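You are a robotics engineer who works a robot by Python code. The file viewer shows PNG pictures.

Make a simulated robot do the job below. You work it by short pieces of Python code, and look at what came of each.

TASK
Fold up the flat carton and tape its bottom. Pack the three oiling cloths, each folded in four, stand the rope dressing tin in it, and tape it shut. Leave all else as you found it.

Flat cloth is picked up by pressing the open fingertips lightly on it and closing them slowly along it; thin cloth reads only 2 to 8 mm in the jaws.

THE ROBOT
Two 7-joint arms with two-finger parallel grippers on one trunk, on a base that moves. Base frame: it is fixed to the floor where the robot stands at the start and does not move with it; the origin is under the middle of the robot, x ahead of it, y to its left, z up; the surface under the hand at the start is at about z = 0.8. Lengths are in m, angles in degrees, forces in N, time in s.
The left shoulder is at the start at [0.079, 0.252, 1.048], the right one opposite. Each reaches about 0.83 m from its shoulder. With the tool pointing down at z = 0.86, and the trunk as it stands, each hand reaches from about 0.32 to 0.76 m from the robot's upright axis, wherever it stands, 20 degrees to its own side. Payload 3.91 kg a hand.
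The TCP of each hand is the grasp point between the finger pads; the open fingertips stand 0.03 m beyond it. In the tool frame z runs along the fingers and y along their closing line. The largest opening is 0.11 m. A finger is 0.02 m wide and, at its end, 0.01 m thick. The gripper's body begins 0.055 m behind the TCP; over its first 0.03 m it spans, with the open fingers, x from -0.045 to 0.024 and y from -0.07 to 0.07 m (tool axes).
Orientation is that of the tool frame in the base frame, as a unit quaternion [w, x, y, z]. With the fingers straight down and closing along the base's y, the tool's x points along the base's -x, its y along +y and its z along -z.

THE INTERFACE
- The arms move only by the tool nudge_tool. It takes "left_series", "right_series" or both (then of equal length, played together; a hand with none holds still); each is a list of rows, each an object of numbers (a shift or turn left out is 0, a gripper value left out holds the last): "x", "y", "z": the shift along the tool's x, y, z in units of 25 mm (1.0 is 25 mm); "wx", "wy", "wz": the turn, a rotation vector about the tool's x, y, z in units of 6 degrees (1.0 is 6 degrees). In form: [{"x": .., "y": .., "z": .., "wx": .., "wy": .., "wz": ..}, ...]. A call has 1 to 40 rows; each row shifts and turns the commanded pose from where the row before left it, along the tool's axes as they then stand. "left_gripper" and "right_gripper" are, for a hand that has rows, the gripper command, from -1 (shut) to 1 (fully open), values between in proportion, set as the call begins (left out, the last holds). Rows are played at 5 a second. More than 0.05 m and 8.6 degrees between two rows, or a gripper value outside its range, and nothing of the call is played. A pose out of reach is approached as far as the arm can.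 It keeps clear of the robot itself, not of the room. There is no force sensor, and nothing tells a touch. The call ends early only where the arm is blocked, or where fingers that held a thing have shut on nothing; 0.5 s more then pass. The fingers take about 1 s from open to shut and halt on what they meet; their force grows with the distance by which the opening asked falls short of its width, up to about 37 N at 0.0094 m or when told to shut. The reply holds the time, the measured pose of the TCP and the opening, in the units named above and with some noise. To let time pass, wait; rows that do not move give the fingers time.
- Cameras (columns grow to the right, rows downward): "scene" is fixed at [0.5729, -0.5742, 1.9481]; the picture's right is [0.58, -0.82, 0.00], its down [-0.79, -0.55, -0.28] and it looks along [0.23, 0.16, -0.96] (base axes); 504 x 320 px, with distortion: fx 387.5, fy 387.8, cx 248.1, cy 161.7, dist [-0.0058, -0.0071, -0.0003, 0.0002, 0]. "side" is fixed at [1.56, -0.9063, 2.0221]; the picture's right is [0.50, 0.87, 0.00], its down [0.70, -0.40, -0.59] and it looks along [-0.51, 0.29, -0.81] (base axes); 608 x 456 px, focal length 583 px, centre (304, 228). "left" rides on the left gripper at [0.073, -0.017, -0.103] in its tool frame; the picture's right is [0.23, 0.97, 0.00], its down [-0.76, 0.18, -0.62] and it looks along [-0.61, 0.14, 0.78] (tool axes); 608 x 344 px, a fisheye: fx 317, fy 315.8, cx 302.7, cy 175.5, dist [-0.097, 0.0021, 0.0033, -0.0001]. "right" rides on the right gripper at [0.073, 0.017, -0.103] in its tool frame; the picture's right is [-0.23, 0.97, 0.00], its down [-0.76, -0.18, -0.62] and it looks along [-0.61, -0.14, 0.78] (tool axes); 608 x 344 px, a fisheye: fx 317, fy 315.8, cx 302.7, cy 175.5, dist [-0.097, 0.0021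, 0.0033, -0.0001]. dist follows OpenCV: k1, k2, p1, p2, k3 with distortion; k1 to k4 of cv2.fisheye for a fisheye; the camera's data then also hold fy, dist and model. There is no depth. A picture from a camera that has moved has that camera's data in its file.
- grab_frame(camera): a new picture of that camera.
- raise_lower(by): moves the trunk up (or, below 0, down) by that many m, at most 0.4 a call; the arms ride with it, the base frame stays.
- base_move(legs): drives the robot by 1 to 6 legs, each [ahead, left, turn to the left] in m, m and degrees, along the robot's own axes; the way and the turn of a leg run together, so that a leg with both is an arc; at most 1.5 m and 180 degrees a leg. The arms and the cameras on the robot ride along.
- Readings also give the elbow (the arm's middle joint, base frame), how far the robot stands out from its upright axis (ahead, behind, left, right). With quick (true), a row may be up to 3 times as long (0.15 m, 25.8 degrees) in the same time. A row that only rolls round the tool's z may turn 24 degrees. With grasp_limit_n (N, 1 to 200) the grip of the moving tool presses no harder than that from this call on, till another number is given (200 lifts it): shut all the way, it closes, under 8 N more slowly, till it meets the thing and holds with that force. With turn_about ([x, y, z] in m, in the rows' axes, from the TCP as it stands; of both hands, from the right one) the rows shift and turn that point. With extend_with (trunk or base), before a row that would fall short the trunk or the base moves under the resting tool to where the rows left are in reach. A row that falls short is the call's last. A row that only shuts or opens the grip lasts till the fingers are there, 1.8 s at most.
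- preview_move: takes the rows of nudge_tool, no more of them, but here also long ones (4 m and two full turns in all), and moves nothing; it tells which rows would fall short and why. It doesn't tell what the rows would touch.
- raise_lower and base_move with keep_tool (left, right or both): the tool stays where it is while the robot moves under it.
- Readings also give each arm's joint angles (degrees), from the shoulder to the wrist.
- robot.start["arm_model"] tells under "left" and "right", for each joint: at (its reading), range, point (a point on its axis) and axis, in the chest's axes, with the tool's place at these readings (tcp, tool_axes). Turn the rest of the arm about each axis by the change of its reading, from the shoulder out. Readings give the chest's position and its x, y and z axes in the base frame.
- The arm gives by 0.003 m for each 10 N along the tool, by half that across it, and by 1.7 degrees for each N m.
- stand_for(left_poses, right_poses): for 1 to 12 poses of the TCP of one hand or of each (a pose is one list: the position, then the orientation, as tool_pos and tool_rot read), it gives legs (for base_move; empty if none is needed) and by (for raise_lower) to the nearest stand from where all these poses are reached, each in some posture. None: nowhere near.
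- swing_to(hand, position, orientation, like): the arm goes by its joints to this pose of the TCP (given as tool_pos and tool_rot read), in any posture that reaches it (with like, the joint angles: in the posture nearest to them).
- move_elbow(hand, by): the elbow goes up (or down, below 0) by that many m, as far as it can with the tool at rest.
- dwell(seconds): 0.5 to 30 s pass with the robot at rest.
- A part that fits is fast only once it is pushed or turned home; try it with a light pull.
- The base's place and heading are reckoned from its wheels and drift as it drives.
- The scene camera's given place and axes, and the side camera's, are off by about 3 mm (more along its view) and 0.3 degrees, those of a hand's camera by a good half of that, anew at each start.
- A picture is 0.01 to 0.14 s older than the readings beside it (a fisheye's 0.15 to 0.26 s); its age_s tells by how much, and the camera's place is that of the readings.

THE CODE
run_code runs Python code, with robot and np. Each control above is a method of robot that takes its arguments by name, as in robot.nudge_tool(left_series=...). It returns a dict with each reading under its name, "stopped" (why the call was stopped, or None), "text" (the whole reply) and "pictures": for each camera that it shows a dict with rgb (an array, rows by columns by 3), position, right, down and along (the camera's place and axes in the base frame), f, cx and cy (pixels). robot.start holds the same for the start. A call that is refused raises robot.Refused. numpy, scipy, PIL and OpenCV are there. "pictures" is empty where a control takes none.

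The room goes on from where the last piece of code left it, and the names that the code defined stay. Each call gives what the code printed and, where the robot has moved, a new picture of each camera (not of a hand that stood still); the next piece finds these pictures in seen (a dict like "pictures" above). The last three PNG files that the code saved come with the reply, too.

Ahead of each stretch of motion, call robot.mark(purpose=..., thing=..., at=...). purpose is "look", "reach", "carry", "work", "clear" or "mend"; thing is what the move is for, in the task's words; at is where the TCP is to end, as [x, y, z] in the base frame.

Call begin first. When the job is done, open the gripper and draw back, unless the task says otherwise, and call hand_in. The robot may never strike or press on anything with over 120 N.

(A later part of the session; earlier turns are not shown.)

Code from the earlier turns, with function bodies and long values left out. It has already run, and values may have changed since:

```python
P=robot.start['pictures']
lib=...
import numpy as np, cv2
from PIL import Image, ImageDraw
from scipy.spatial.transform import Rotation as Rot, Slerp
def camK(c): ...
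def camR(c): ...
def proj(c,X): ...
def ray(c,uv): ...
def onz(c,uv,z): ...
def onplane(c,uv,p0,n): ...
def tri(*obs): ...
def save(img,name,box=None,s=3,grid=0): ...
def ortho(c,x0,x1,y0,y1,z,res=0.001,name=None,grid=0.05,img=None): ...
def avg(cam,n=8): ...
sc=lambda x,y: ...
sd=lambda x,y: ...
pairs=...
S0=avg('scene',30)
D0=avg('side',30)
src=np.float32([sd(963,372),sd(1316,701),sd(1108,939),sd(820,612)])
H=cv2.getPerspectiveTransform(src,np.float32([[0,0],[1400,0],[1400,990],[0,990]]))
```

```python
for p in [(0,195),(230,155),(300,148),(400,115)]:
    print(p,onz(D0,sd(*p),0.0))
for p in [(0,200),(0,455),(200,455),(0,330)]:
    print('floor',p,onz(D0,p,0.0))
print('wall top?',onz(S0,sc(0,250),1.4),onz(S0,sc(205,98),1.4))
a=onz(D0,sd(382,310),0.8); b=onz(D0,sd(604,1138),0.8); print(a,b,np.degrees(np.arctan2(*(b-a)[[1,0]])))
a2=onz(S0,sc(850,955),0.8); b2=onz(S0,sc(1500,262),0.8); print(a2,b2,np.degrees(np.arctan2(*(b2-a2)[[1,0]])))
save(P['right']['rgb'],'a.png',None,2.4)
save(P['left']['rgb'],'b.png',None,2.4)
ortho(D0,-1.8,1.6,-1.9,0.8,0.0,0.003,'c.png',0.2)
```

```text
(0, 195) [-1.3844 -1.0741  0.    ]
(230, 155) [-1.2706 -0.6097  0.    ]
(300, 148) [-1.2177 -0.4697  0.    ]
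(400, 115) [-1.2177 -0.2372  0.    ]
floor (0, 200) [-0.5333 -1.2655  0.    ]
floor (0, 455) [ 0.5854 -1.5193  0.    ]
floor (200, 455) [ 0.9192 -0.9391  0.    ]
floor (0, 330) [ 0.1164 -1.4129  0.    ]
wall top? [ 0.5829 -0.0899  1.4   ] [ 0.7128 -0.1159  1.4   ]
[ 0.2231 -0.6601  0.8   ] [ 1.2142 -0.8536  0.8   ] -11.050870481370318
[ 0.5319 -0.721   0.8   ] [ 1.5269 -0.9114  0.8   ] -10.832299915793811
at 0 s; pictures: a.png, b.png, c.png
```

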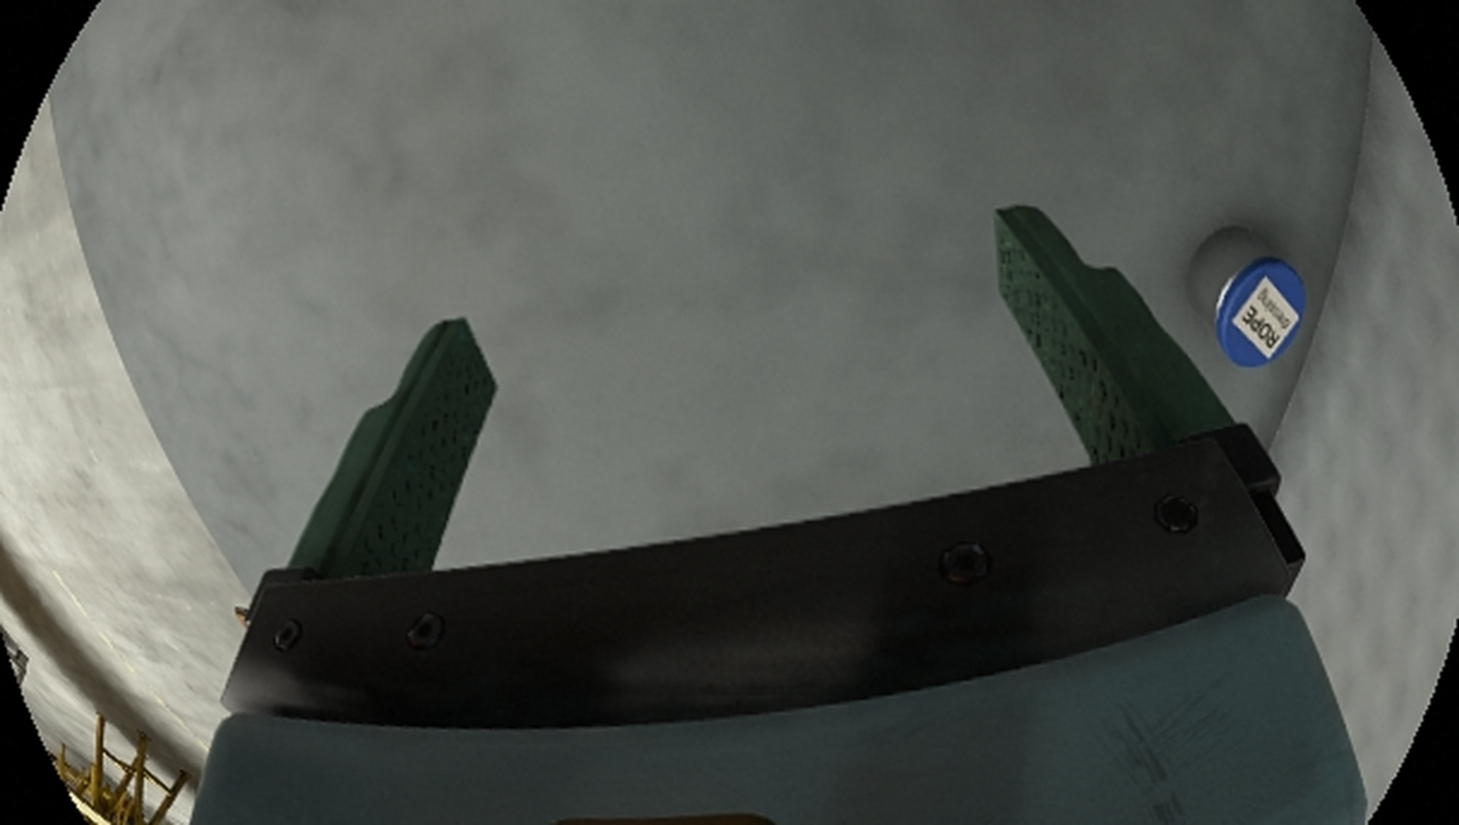

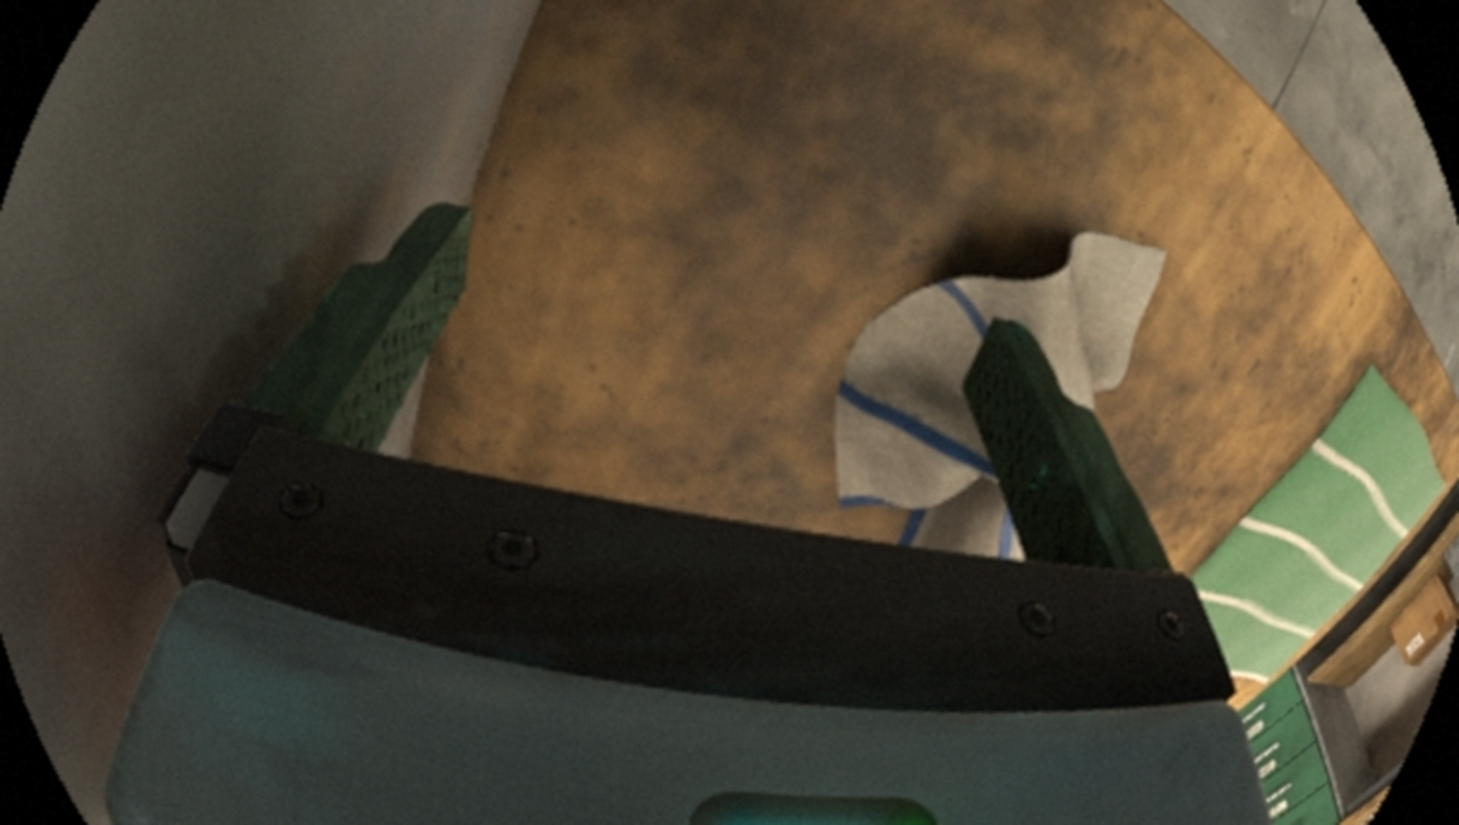

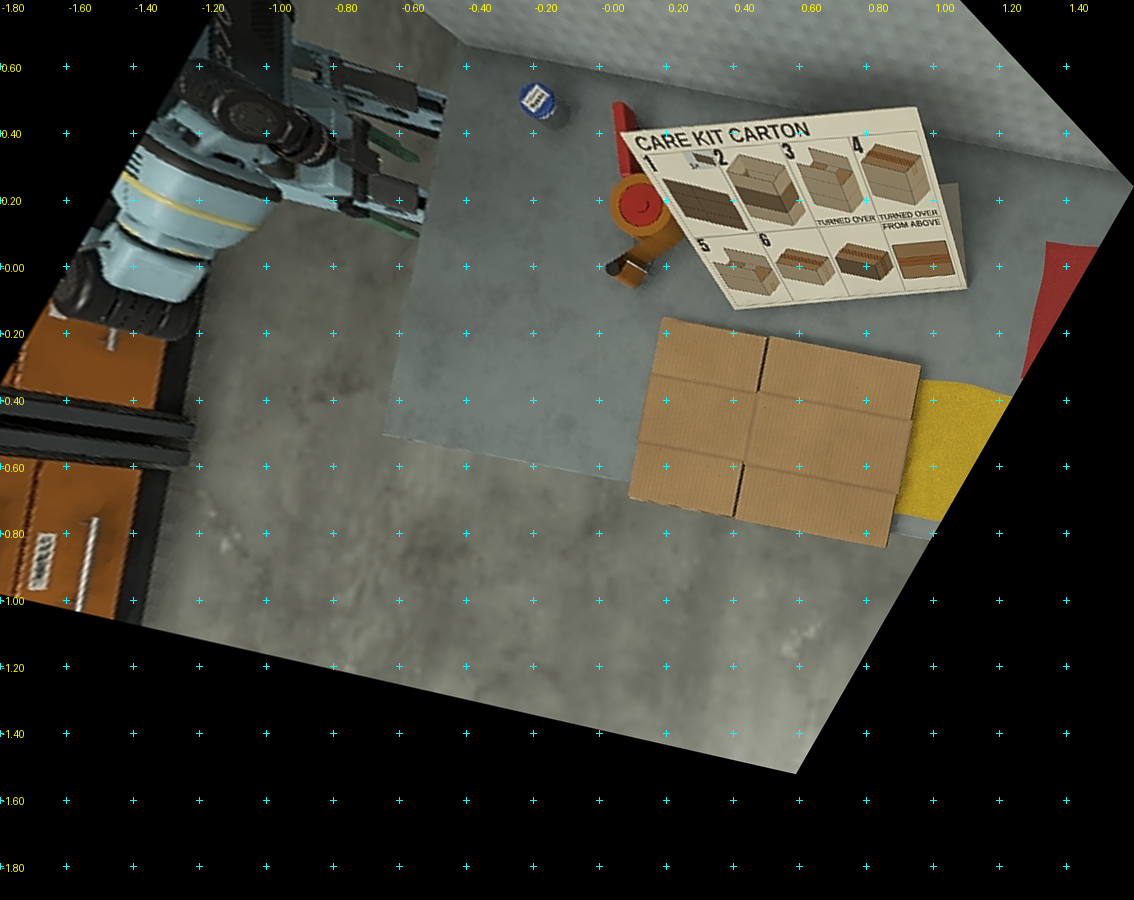

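```python
L0=avg('left',4)
for p in [(540,0),(470,200),(412,455)]:
    print('wall base',onz(L0,(p[0]/2.4,p[1]/2.4),0.80))
for x in [0.70,0.76,0.8,0.84,0.88,0.92,1.0]:
    try:
        r=robot.stand_for(right_poses=[[x,-0.252,0.83,0,0,1,0]])
        print(x,{k:v for k,v in r.items() if k not in('pictures',)})
    except Exception as e: print(x,e)
print([m for m in dir(robot) if not m.startswith('_')])
r=robot.preview_move(right_series=[{'x':-16,'z':5.5}])
print(r['text'])
```

```text
wall base [0.4772 0.0676 0.8   ]
wall base [0.5531 0.0528 0.8   ]
wall base [0.6809 0.0283 0.8   ]
0.7 {'stopped': None, 'text': 'legs: [[0.0, 0.0, 30.0]]\nby: 0.0', 'legs': [[0.0, 0.0, 30.0]], 'by': 0.0}
0.76 {'stopped': None, 'text': 'legs: [[0.15, -0.225, 0.0], [0.0, 0.0, 15.0]]\nby: 0.0', 'legs': [[0.15, -0.225, 0.0], [0.0, 0.0, 15.0]], 'by': 0.0}
0.8 {'stopped': None, 'text': 'legs: [[0.15, -0.225, 0.0], [0.0, 0.0, 30.0]]\nby: 0.0', 'legs': [[0.15, -0.225, 0.0], [0.0, 0.0, 30.0]], 'by': 0.0}
0.84 {'stopped': None, 'text': 'legs: [[0.15, -0.225, 0.0], [0.0, 0.0, 30.0]]\nby: 0.0', 'legs': [[0.15, -0.225, 0.0], [0.0, 0.0, 30.0]], 'by': 0.0}
0.88 {'stopped': None, 'text': 'legs: [[0.15, -0.225, 0.0], [0.0, 0.0, 30.0]]\nby: 0.0', 'legs': [[0.15, -0.225, 0.0], [0.0, 0.0, 30.0]], 'by': 0.0}
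0.92 {'stopped': None, 'text': 'legs: [[0.15, -0.225, 0.0], [0.0, 0.0, 30.0]]\nby: 0.0', 'legs': [[0.15, -0.225, 0.0], [0.0, 0.0, 30.0]], 'by': 0.0}
1.0 {'stopped': None, 'text': 'legs: None\nby: None', 'legs': None, 'by': None}
['Refused', 'start']
right hand would fall short: row 1 (row 1: joint 7 at its end (1 is at the shoulder); short by 0.127 m and 0.0 degrees; no clear posture reaches the last pose from here; it does with the base 0.2 m ahead and 0.0 to the left; with extend_with the robot looks for a place from which the rows are in reach)
at 0 s; pictures: scene, side
```

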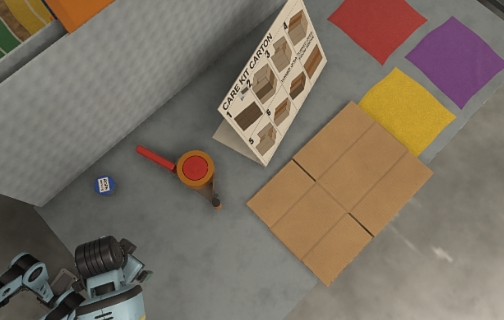

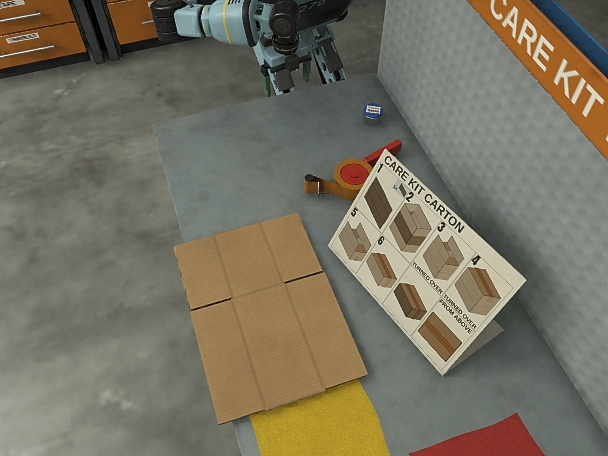

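```python
lib2=r'''
BA=np.radians(-10.9)
BU=np.array([np.cos(BA),np.sin(BA),0]); BV=np.array([-np.sin(BA),np.cos(BA),0]); BZ=np.array([0,0,1.])
BO=np.array([0.223,-0.661,0.]); RB=np.stack([BU,BV,BZ],1)
def b2w(p): return BO+np.asarray(p,float)@RB.T
def w2b(p): return (np.asarray(p,float)-BO)@RB
def camB(c):
    c=dict(c); c['position']=w2b(c['position'])
    for k in('right','down','along'): c[k]=np.asarray(c[k])@RB
    return c
def q2R(q): return Rot.from_quat([q[1],q[2],q[3],q[0]]).as_matrix()
def R2q(R):
    q=Rot.from_matrix(R).as_quat(); return [float(q[3]),float(q[0]),float(q[1]),float(q[2])]
def unit(v): v=np.asarray(v,float); return v/np.linalg.norm(v)
def frame(z,x=None,y=None):
    z=unit(z)
    if x is not None:
        x=np.asarray(x,float); x=unit(x-z*(x@z)); y=np.cross(z,x)
    else:
        y=np.asarray(y,float); y=unit(y-z*(y@z)); x=np.cross(y,z)
    return np.stack([x,y,z],1)
def rv(axis,deg): return Rot.from_rotvec(unit(axis)*np.radians(deg)).as_matrix()
'''
open('lib2.py','w').write(lib2); exec(lib2)
def standB(hand,p,R):
    r=robot.stand_for(**{hand+'_poses':[[*map(float,b2w(p)),*R2q(RB@R)]]})
    if r['legs'] is None: return None
    x=np.zeros(3);h=0
    for a,l,t in r['legs']:
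        x=x+rv([0,0,1],h)@np.array([a,l,0]); h+=t
    return w2b(x)[:2],h+10.9,r['by'],r['legs']
Rd=frame([0,0,-1],x=[0,-1,0])
for v in [0.0,0.1,0.2,0.3,0.4,0.5,0.55,0.6]:
    print(v,standB('right',[0.75,v,0.85],Rd),standB('left',[0.75,v,0.85],Rd))
print(standB('left',[0.37,0.545,0.83],Rd),standB('right',[0.37,0.545,0.83],Rd))
print(w2b([0,0,0]))
```

```text
0.0 (array([ 0.4296, -0.237 ]), 10.9, 0.0, [[0.6, -0.975, 0.0]]) (array([ 0.2086, -0.2796]), 10.9, 0.0, [[0.375, -0.975, 0.0]])
0.1 (array([ 0.3417, -0.1776]), 40.9, 0.0, [[0.525, -0.9, 0.0], [0.0, 0.0, 30.0]]) (array([ 0.2823, -0.2654]), 10.9, 0.0, [[0.45, -0.975, 0.0]])
0.2 (array([ 0.489 , -0.1492]), 40.9, 0.1, [[0.675, -0.9, 0.0], [0.0, 0.0, 30.0]]) (array([ 0.2823, -0.2654]), 10.9, 0.0, [[0.45, -0.975, 0.0]])
0.3 (array([ 0.3417, -0.1776]), 70.9, 0.0, [[0.525, -0.9, 0.0], [0.0, 0.0, 60.0]]) (array([ 0.3559, -0.2512]), 10.9, 0.0, [[0.525, -0.975, 0.0]])
0.4 (array([ 0.4012, -0.0898]), 70.9, 0.1, [[0.6, -0.825, 0.0], [0.0, 0.0, 60.0]]) (array([ 0.4296, -0.237 ]), 10.9, 0.0, [[0.6, -0.975, 0.0]])
0.5 (array([ 0.4012, -0.0898]), 100.9, 0.1, [[0.6, -0.825, 0.0], [0.0, 0.0, 90.0]]) (array([ 0.6647, -0.2681]), 10.9, 0.0, [[0.825, -1.05, 0.0]])
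0.55 None (array([ 0.812 , -0.2398]), 10.9, 0.0, [[0.975, -1.05, 0.0]])
0.6 None None
(array([-0.1541,  0.4143]), 10.9, 0.0, [[0.15, -0.225, 0.0]]) (array([-0.344 ,  0.6069]), 40.9, 0.0, [[0.0, 0.0, 30.0]])
[-0.344   0.6069  0.    ]
at 0 s; pictures: scene, side
```

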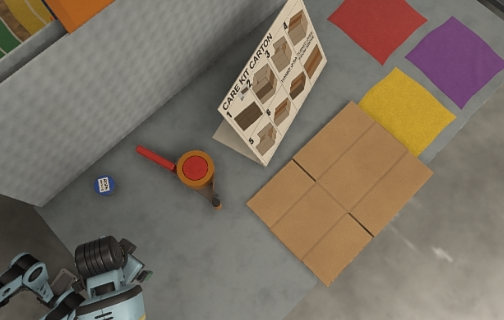

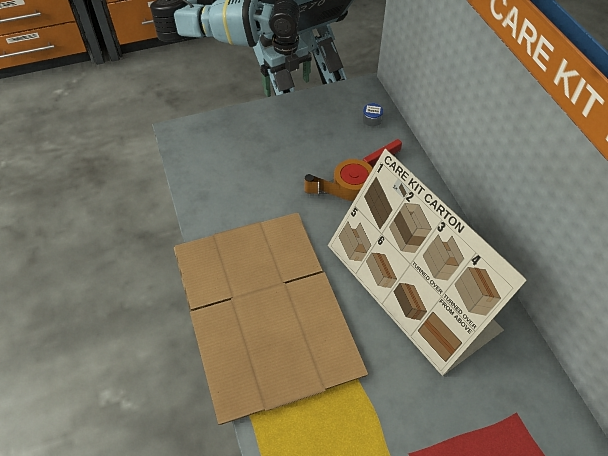

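```python
def arc_leg(p0,h0,p1,h1):
    d=rv([0,0,1],-h0)[:2,:2]@(np.array(p1)-np.array(p0)); t=np.radians(h1-h0)
    if abs(t)<1e-6: return [float(d[0]),float(d[1]),0.0]
    M=np.array([[np.sin(t),-(1-np.cos(t))],[1-np.cos(t),np.sin(t)]])/t
    a=np.linalg.solve(M,d); return [float(a[0]),float(a[1]),float(h1-h0)]
p0=w2b([0,0,0])[:2]; p1=w2b([-0.27,0.115,0])[:2]
legs=[arc_leg(p0,10.9,p1,10.9),arc_leg(p1,10.9,(-0.36,-0.36),50),arc_leg((-0.36,-0.36),50,(0.70,-0.55),90)]
print(p1,legs)
robot.mark(purpose='reach',thing='flat carton',at=[float(a) for a in b2w([0.72,-0.03,0.81])])
r=robot.base_move(legs=legs); print(r['text'])
```

```text
[-0.6308  0.6688] [[-0.27, 0.11499999999999994, 0.0], [-0.29354575327625976, -1.0442844392268136, 39.1], [0.18779019846681186, -1.0829160859618105, 40.0]]
t: 20.2
left_tool_pos: [0.7498, -0.7432, 0.9356]
left_tool_rot: [-0.001, -0.647, 0.762, 0.0]
left_width: 0.1098
left_joint angles: [127.8, 32.5, -82.9, 99.6, 95.6, -98.9, 67.4]
left_elbow: [0.462, -0.8418, 1.076]
right_tool_pos: [1.1889, -0.8973, 0.9754]
right_tool_rot: [-0.001, -0.649, 0.761, -0.001]
right_width: 0.1098
right_joint angles: [149.7, 66.1, -99.7, 118.5, -73.5, 97.9, -127.2]
right_elbow: [1.3771, -1.1359, 1.1148]
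trunk travel left (down, up): [-0.309, 0.205]
robot x, y, heading: [0.8026, -1.2747, 81.5]
stands out: [0.56, 0.31, 0.48, 0.61]
chest position: [0.8146, -1.2129, 1.0584]
chest axes: [[0.13, 0.8274, -0.5464], [-0.9879, 0.1554, 0.0003], [0.0852, 0.5398, 0.8375]]
cut short: leg 2, 3
at 20 s; pictures: scene, right, left, side
```

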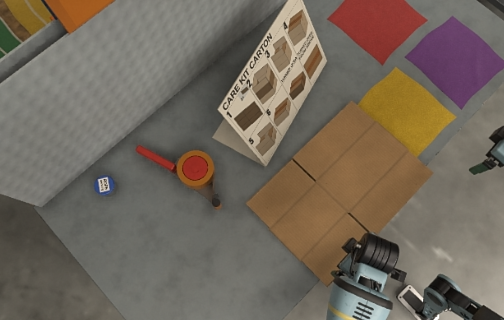

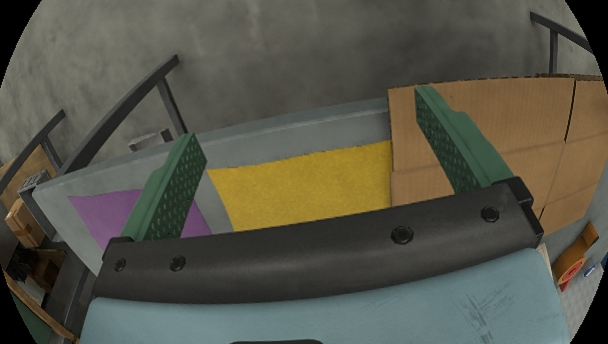

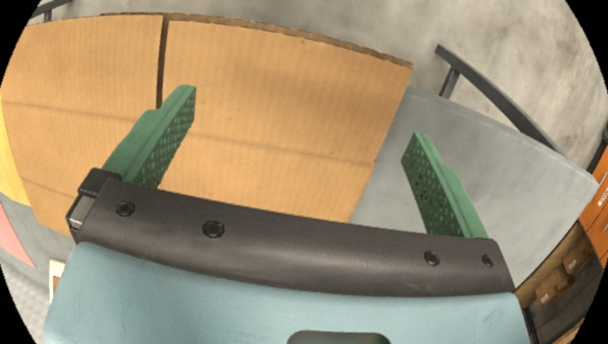

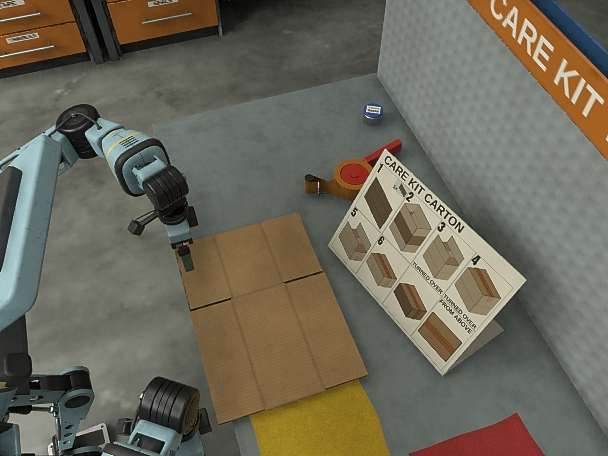

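```python
Lc=avg('left',8); Rc=avg('right',8)
save(Lc['rgb'],'a.png',(0,0,608,240),2.5,20)
save(Rc['rgb'],'b.png',(300,40,608,240),5,20)
save(Lc['rgb'],'c.png',(120,0,440,110),5,20)
```

```text
at 20 s; pictures: a.png, b.png, c.png
```

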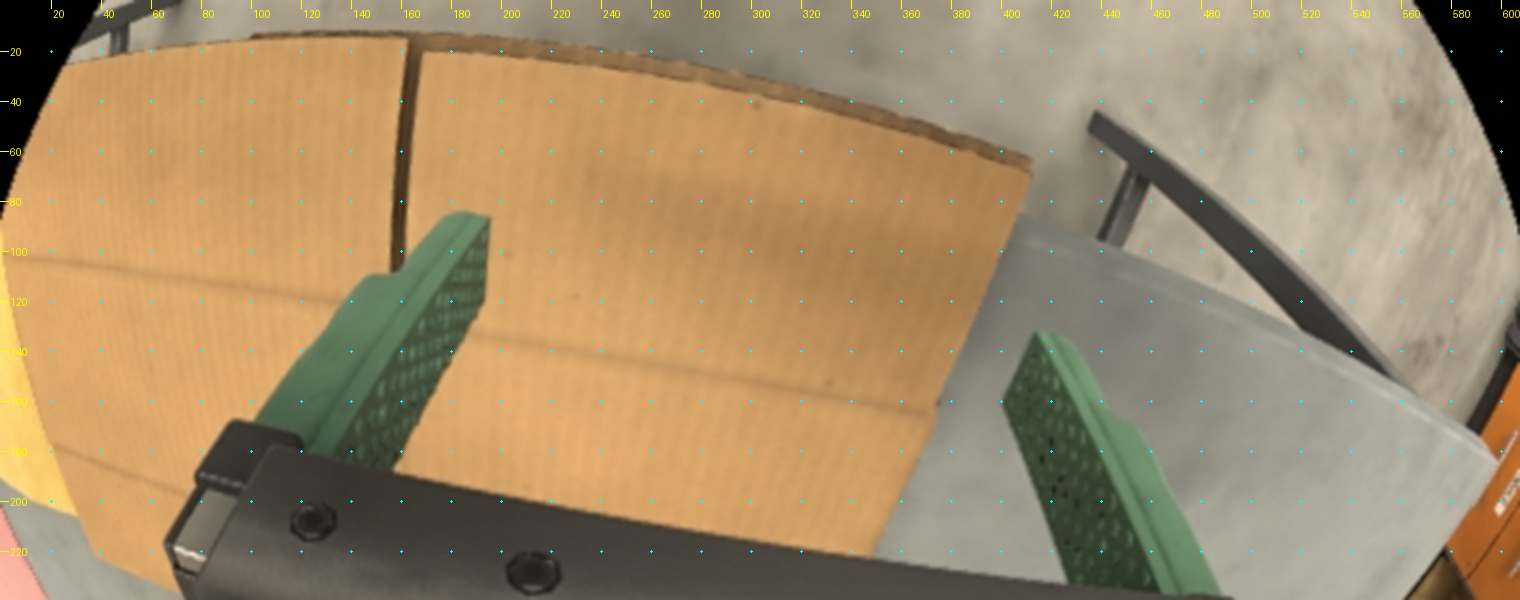

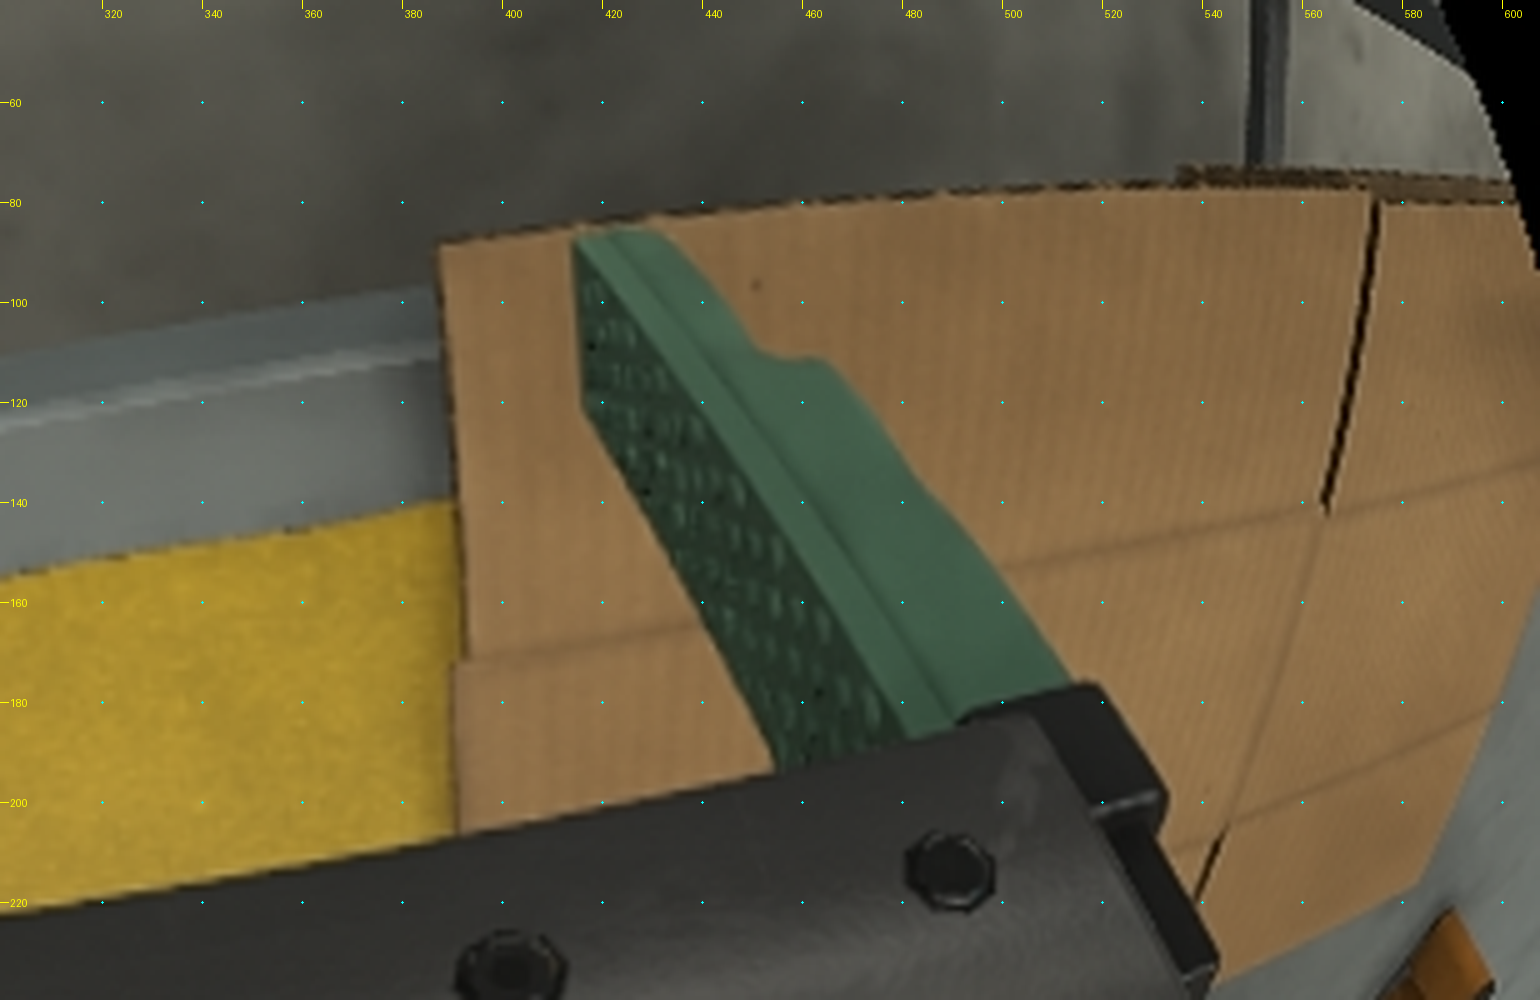

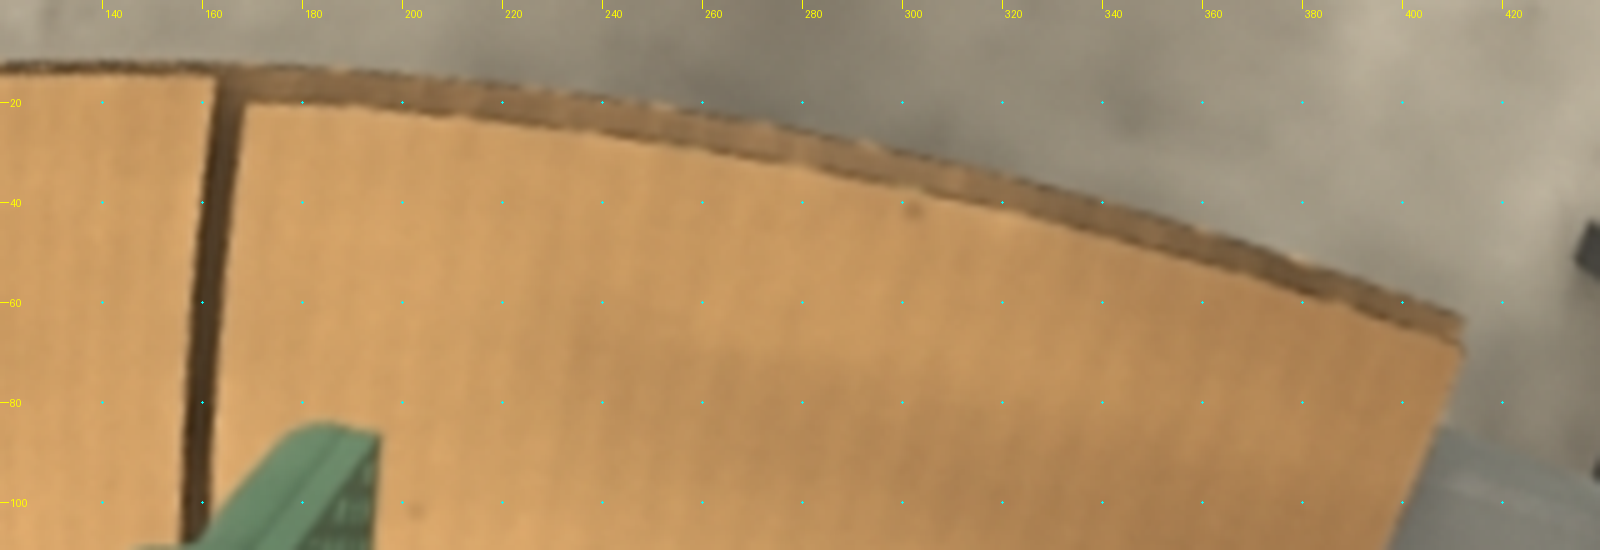

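```python
print('slot corner',*tri((camB(Lc),(162.7,14.7)),(camB(Rc),(574,77.5))))
print('bottom L corner',*tri((camB(Lc),(100.5,12.5)),(camB(Rc),(535,73))))
ims=[ortho(camB(c),0.40,1.0,-0.1,0.35,0.808,0.0008,None,0.05) for c in (S0,D0,Lc,Rc)]
W,H_=ims[0].size
im=Image.new('RGB',(2*W,2*H_))
for i,a in enumerate(ims): im.paste(a,((i%2)*W,(i//2)*H_))
im.save('a.png')
```

```text
slot corner [ 0.6486 -0.0061  0.816 ] 0.0014782816576706826
bottom L corner [ 0.7239 -0.0045  0.8022] 0.000924354313765079
at 20 s; pictures: a.png
```

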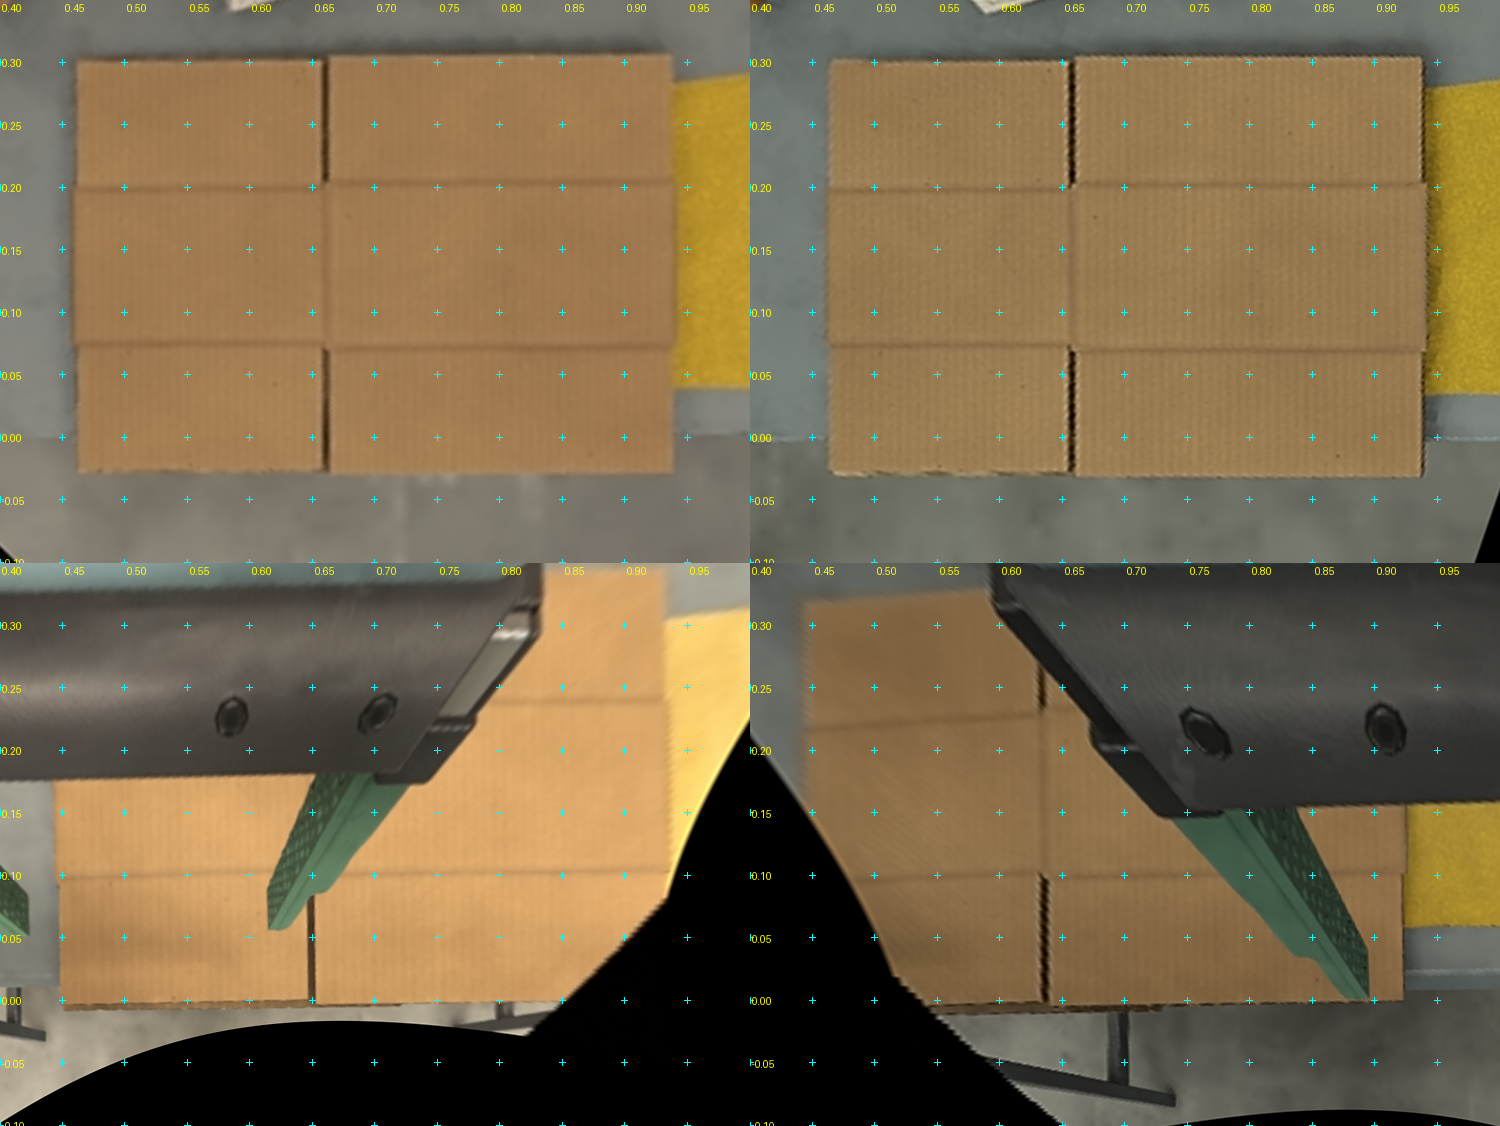

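```python
lib3=r'''
from scipy.optimize import least_squares
AM=robot.start['arm_model']
# drift: true_bench = Rz(yaw) @ told_bench + t
if 'DR' not in globals(): DR={'yaw':0.0,'t':np.zeros(3)}
def DRm(): return rv([0,0,1],DR['yaw'])
def t2b(p): return w2b(p)@DRm().T+DR['t']
def b2t(p): return b2w((np.asarray(p,float)-DR['t'])@DRm())
def Rt2b(R): return DRm()@RB.T@R
def Rb2t(R): return RB@DRm().T@R
def camT(c):
    c=dict(c); c['position']=t2b(c['position'])
    for k in('right','down','along'): c[k]=DRm()@RB.T@np.asarray(c[k])
    return c
def cam(name,n=4):
    c=avg(name,n)
    return camT(c) if name in('left','right') else camB(c)
ST={}
def upd(r):
    for k,v in r.items():
        if k not in('pictures','text'): ST[k]=v
def meas(h): return t2b(ST[h+'_tool_pos']), Rt2b(q2R(ST[h+'_tool_rot']))
CMD={}
def sync(h=None):
    for k in([h] if h else['left','right']): CMD[k]=(np.array(ST[k+'_tool_pos'],float),q2R(ST[k+'_tool_rot']))
def cur(h): return t2b(CMD[h][0]),Rt2b(CMD[h][1])
def ang(Ra,Rb): return np.degrees(np.linalg.norm(Rot.from_matrix(Ra.T@Rb).as_rotvec()))
def lerp(A,B,s):
    w=Rot.from_matrix(A[1].T@B[1]).as_rotvec()
    return (np.asarray(A[0])*(1-s)+np.asarray(B[0])*s, A[1]@Rot.from_rotvec(w*s).as_matrix())
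def dense(wps,m=40):
    out=[wps[0]]
    for A,B in zip(wps[:-1],wps[1:]):
        out+= [lerp(A,B,(i+1)/m) for i in range(m)]
    return out
def timeit(paths,v=0.035,w=7.0,ease=True,n=None):
    # paths: dict hand-> equally long dense pose lists; gives per-row poses
    m=len(next(iter(paths.values()))); cost=np.zeros(m-1)+1e-6
    for P_ in paths.values():
        c=[max(np.linalg.norm(np.asarray(b[0])-a[0])/v,ang(a[1],b[1])/w) for a,b in zip(P_[:-1],P_[1:])]
        cost=np.maximum(cost,c)
    S=np.concatenate([[0],np.cumsum(cost)]); T=S[-1]
    if n is None: n=max(1,int(np.ceil(T+(1.0 if ease and T>1.5 else 0))))
    st=np.ones(n)
    if ease and n>=3: st[0]=st[-1]=0.5
    s=np.cumsum(st)/st.sum()*T
    out={}
    for h,P_ in paths.items():
        o=[]
        for x in s:
            i=min(max(np.searchsorted(S,x)-1,0),m-2); o.append(lerp(P_[i],P_[i+1],min(1,(x-S[i])/cost[i])))
        out[h]=o
    return out
def rows_of(start,poses):
    p,R=start; rows=[]
    for q,Q in poses:
        d=R.T@(np.asarray(q)-p)/0.025; w=np.degrees(Rot.from_matrix(R.T@Q).as_rotvec())/6
        rows.append({k:round(float(a),5) for k,a in zip(('x','y','z','wx','wy','wz'),[*d,*w])}); p,R=np.asarray(q),Q
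    return rows
def status(hs=('left','right')):
    for h in hs:
        p,R=meas(h); c=cur(h)
        print(h,'p',p,'z',R[:,2].round(3),'x',R[:,0].round(3),'err mm',((p-c[0])*1000).round(1),'deg %.1f'%ang(R,c[1]),'w',ST[h+'_width'],'q',ST[h+'_joint angles'],'elb',t2b(ST[h+'_elbow']).round(2))
KNOWN=('t:','left_','right_','trunk travel','robot x','stands out','chest ')
def extra(r):
    e=[l for l in r['text'].split('\n') if not l.startswith(KNOWN)]
    if e or r['stopped']: print('NOTE',r['stopped'],e)
    return e
def gcmd(wd): return float(np.clip(wd/0.055-1,-1,1))
def play(poses,grip=None,quiet=False,**kw):
    n=len(next(iter(poses.values()))); k=int(np.ceil(n/40)); size=int(np.ceil(n/k)); ok=True
    for i in range(0,n,size):
        a=dict(kw)
        for h,P_ in poses.items():
            a[h+'_series']=rows_of(cur(h),P_[i:i+size])
            if grip and h in grip and i==0: a[h+'_gripper']=gcmd(grip[h])
        r=robot.nudge_tool(**a); upd(r); e=extra(r)
        for h,P_ in poses.items():
            q,Q=P_[i:i+size][-1]; CMD[h]=(b2t(q),Rb2t(Q))
        if r['stopped'] or any('short' in l for l in e):
            status(poses.keys())
            for h in poses: sync(h)
            ok=False; break
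    if not quiet and ok: status(poses.keys())
    return ok
def plan(left=None,right=None,v=0.035,w=7.0,ease=True,n=None):
    d={h:x for h,x in(('left',left),('right',right)) if x is not None}
    K=max(len(x) for x in d.values()); paths={}
    for h,x in d.items():
        x=[cur(h)]+[(np.asarray(p,float),R) for p,R in x]
        if len(x)-1==K: paths[h]=dense(x,12 if K>6 else 40)
        else:
            D=dense(x,40); N=K*(12 if K>6 else 40)
            paths[h]=[D[int(round(i*(len(D)-1)/N))] for i in range(N+1)]
    return timeit(paths,v,w,ease,n)
def go(left=None,right=None,v=0.035,w=7.0,grip=None,ease=True,n=None,quiet=False,**kw):
    return play(plan(left,right,v,w,ease,n),grip,quiet,**kw)
def grip(limit=None,**hw):
    kw={} if limit is None else {'grasp_limit_n':limit}
    return play({h:[cur(h)] for h in hw},hw,**kw)
def preview(poses):
    a={}
    for h,P_ in poses.items():
        k=int(np.ceil(len(P_)/40)); idx=list(range(len(P_)-1,-1,-k))[::-1]
        a[h+'_series']=rows_of(cur(h),[P_[i] for i in idx])
    print(robot.preview_move(**a)['text'])
def mark(purpose,thing,p): robot.mark(purpose=purpose,thing=thing,at=[round(float(a),4) for a in b2t(p)])
def basepose():
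    x,y,h=ST['robot x, y, heading']; p=t2b([x,y,0]); return p[:2],h+10.9+DR['yaw']
def chest(): return t2b(ST['chest position']),Rt2b(np.array(ST['chest axes']).T)
def fk(h,q,ch=None):
    m=AM[h]; R=np.eye(3); t=np.zeros(3); pts=[]; axs=[]
    for i in range(7):
        a=np.array(m['axis'][i]); p=np.array(m['point'][i])
        pts.append(R@p+t); axs.append(R@a)
        Ri=rv(a,q[i]-m['at'][i]); t=t+R@(p-Ri@p); R=R@Ri
    cp,cR=ch or chest()
    return cp+cR@(R@np.array(m['tcp'])+t), cR@R@np.array(m['tool_axes']).T, np.array(pts)@cR.T+cp, np.array(axs)@cR.T
def ik(h,p,R,q0,ch=None,it=60,pull=0.0):
    q=np.array(q0,float); rg=np.array(AM[h]['range']); lo,hi=rg[:,0]+2,rg[:,1]-2; mid=rg.mean(1); half=(hi-lo)/2
    for k in range(it):
        P_,Q,pts,axs=fk(h,q,ch)
        e=np.concatenate([p-P_,0.3*Rot.from_matrix(R@Q.T).as_rotvec()])
        if np.linalg.norm(e)<2e-4 and (k>3 or not pull): break
        J=np.concatenate([np.cross(axs,P_-pts),0.3*axs],1).T
        x=(q-mid)/half; Wi=1/(1+30*np.abs(x)**12)
        Jw=J*Wi; Jp=(Wi[:,None]*J.T)@np.linalg.inv(Jw@J.T+1e-5*np.eye(6))
        dq=Jp@e
        if pull and k<4: dq+=(np.eye(7)-Jp@J)@(-pull*np.sign(x)*np.abs(x)**5)
        dq=np.degrees(dq); dq*=min(1,15/np.abs(dq).max()); q=np.clip(q+dq,lo,hi)
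    return q,np.linalg.norm(e)
def simpath(h,poses,q0=None,ch=None,show=4):
    q=np.array(ST[h+'_joint angles'] if q0 is None else q0,float); out=[]
    for i,(p,R) in enumerate(poses):
        q,e=ik(h,np.asarray(p),R,q,ch,pull=0.1); out.append(q)
        if show and(i%show==0 or i==len(poses)-1 or e>2e-3): print(h,i,q.round(0),'elb',fk(h,q,ch)[2][3].round(2),'' if e<2e-3 else 'FAIL %.3f'%e)
    return out
'''
open('lib3.py','w').write(lib3); exec(lib3)
upd(r); sync()
for h in('left','right'):
    P_,Q,_,_=fk(h,ST[h+'_joint angles']); print(P_-meas(h)[0],ang(Q,meas(h)[1]))
save(S0['rgb'],'a.png',(235,90,445,300),6,10)
save(D0['rgb'],'b.png',(165,200,380,435),5.5,10)
```

```text
[ 0.0003  0.0003 -0.0004] 0.031093697669911338
[ 0.0002  0.0004 -0.0001] 0.03514075915196444
at 20 s; pictures: a.png, b.png
```

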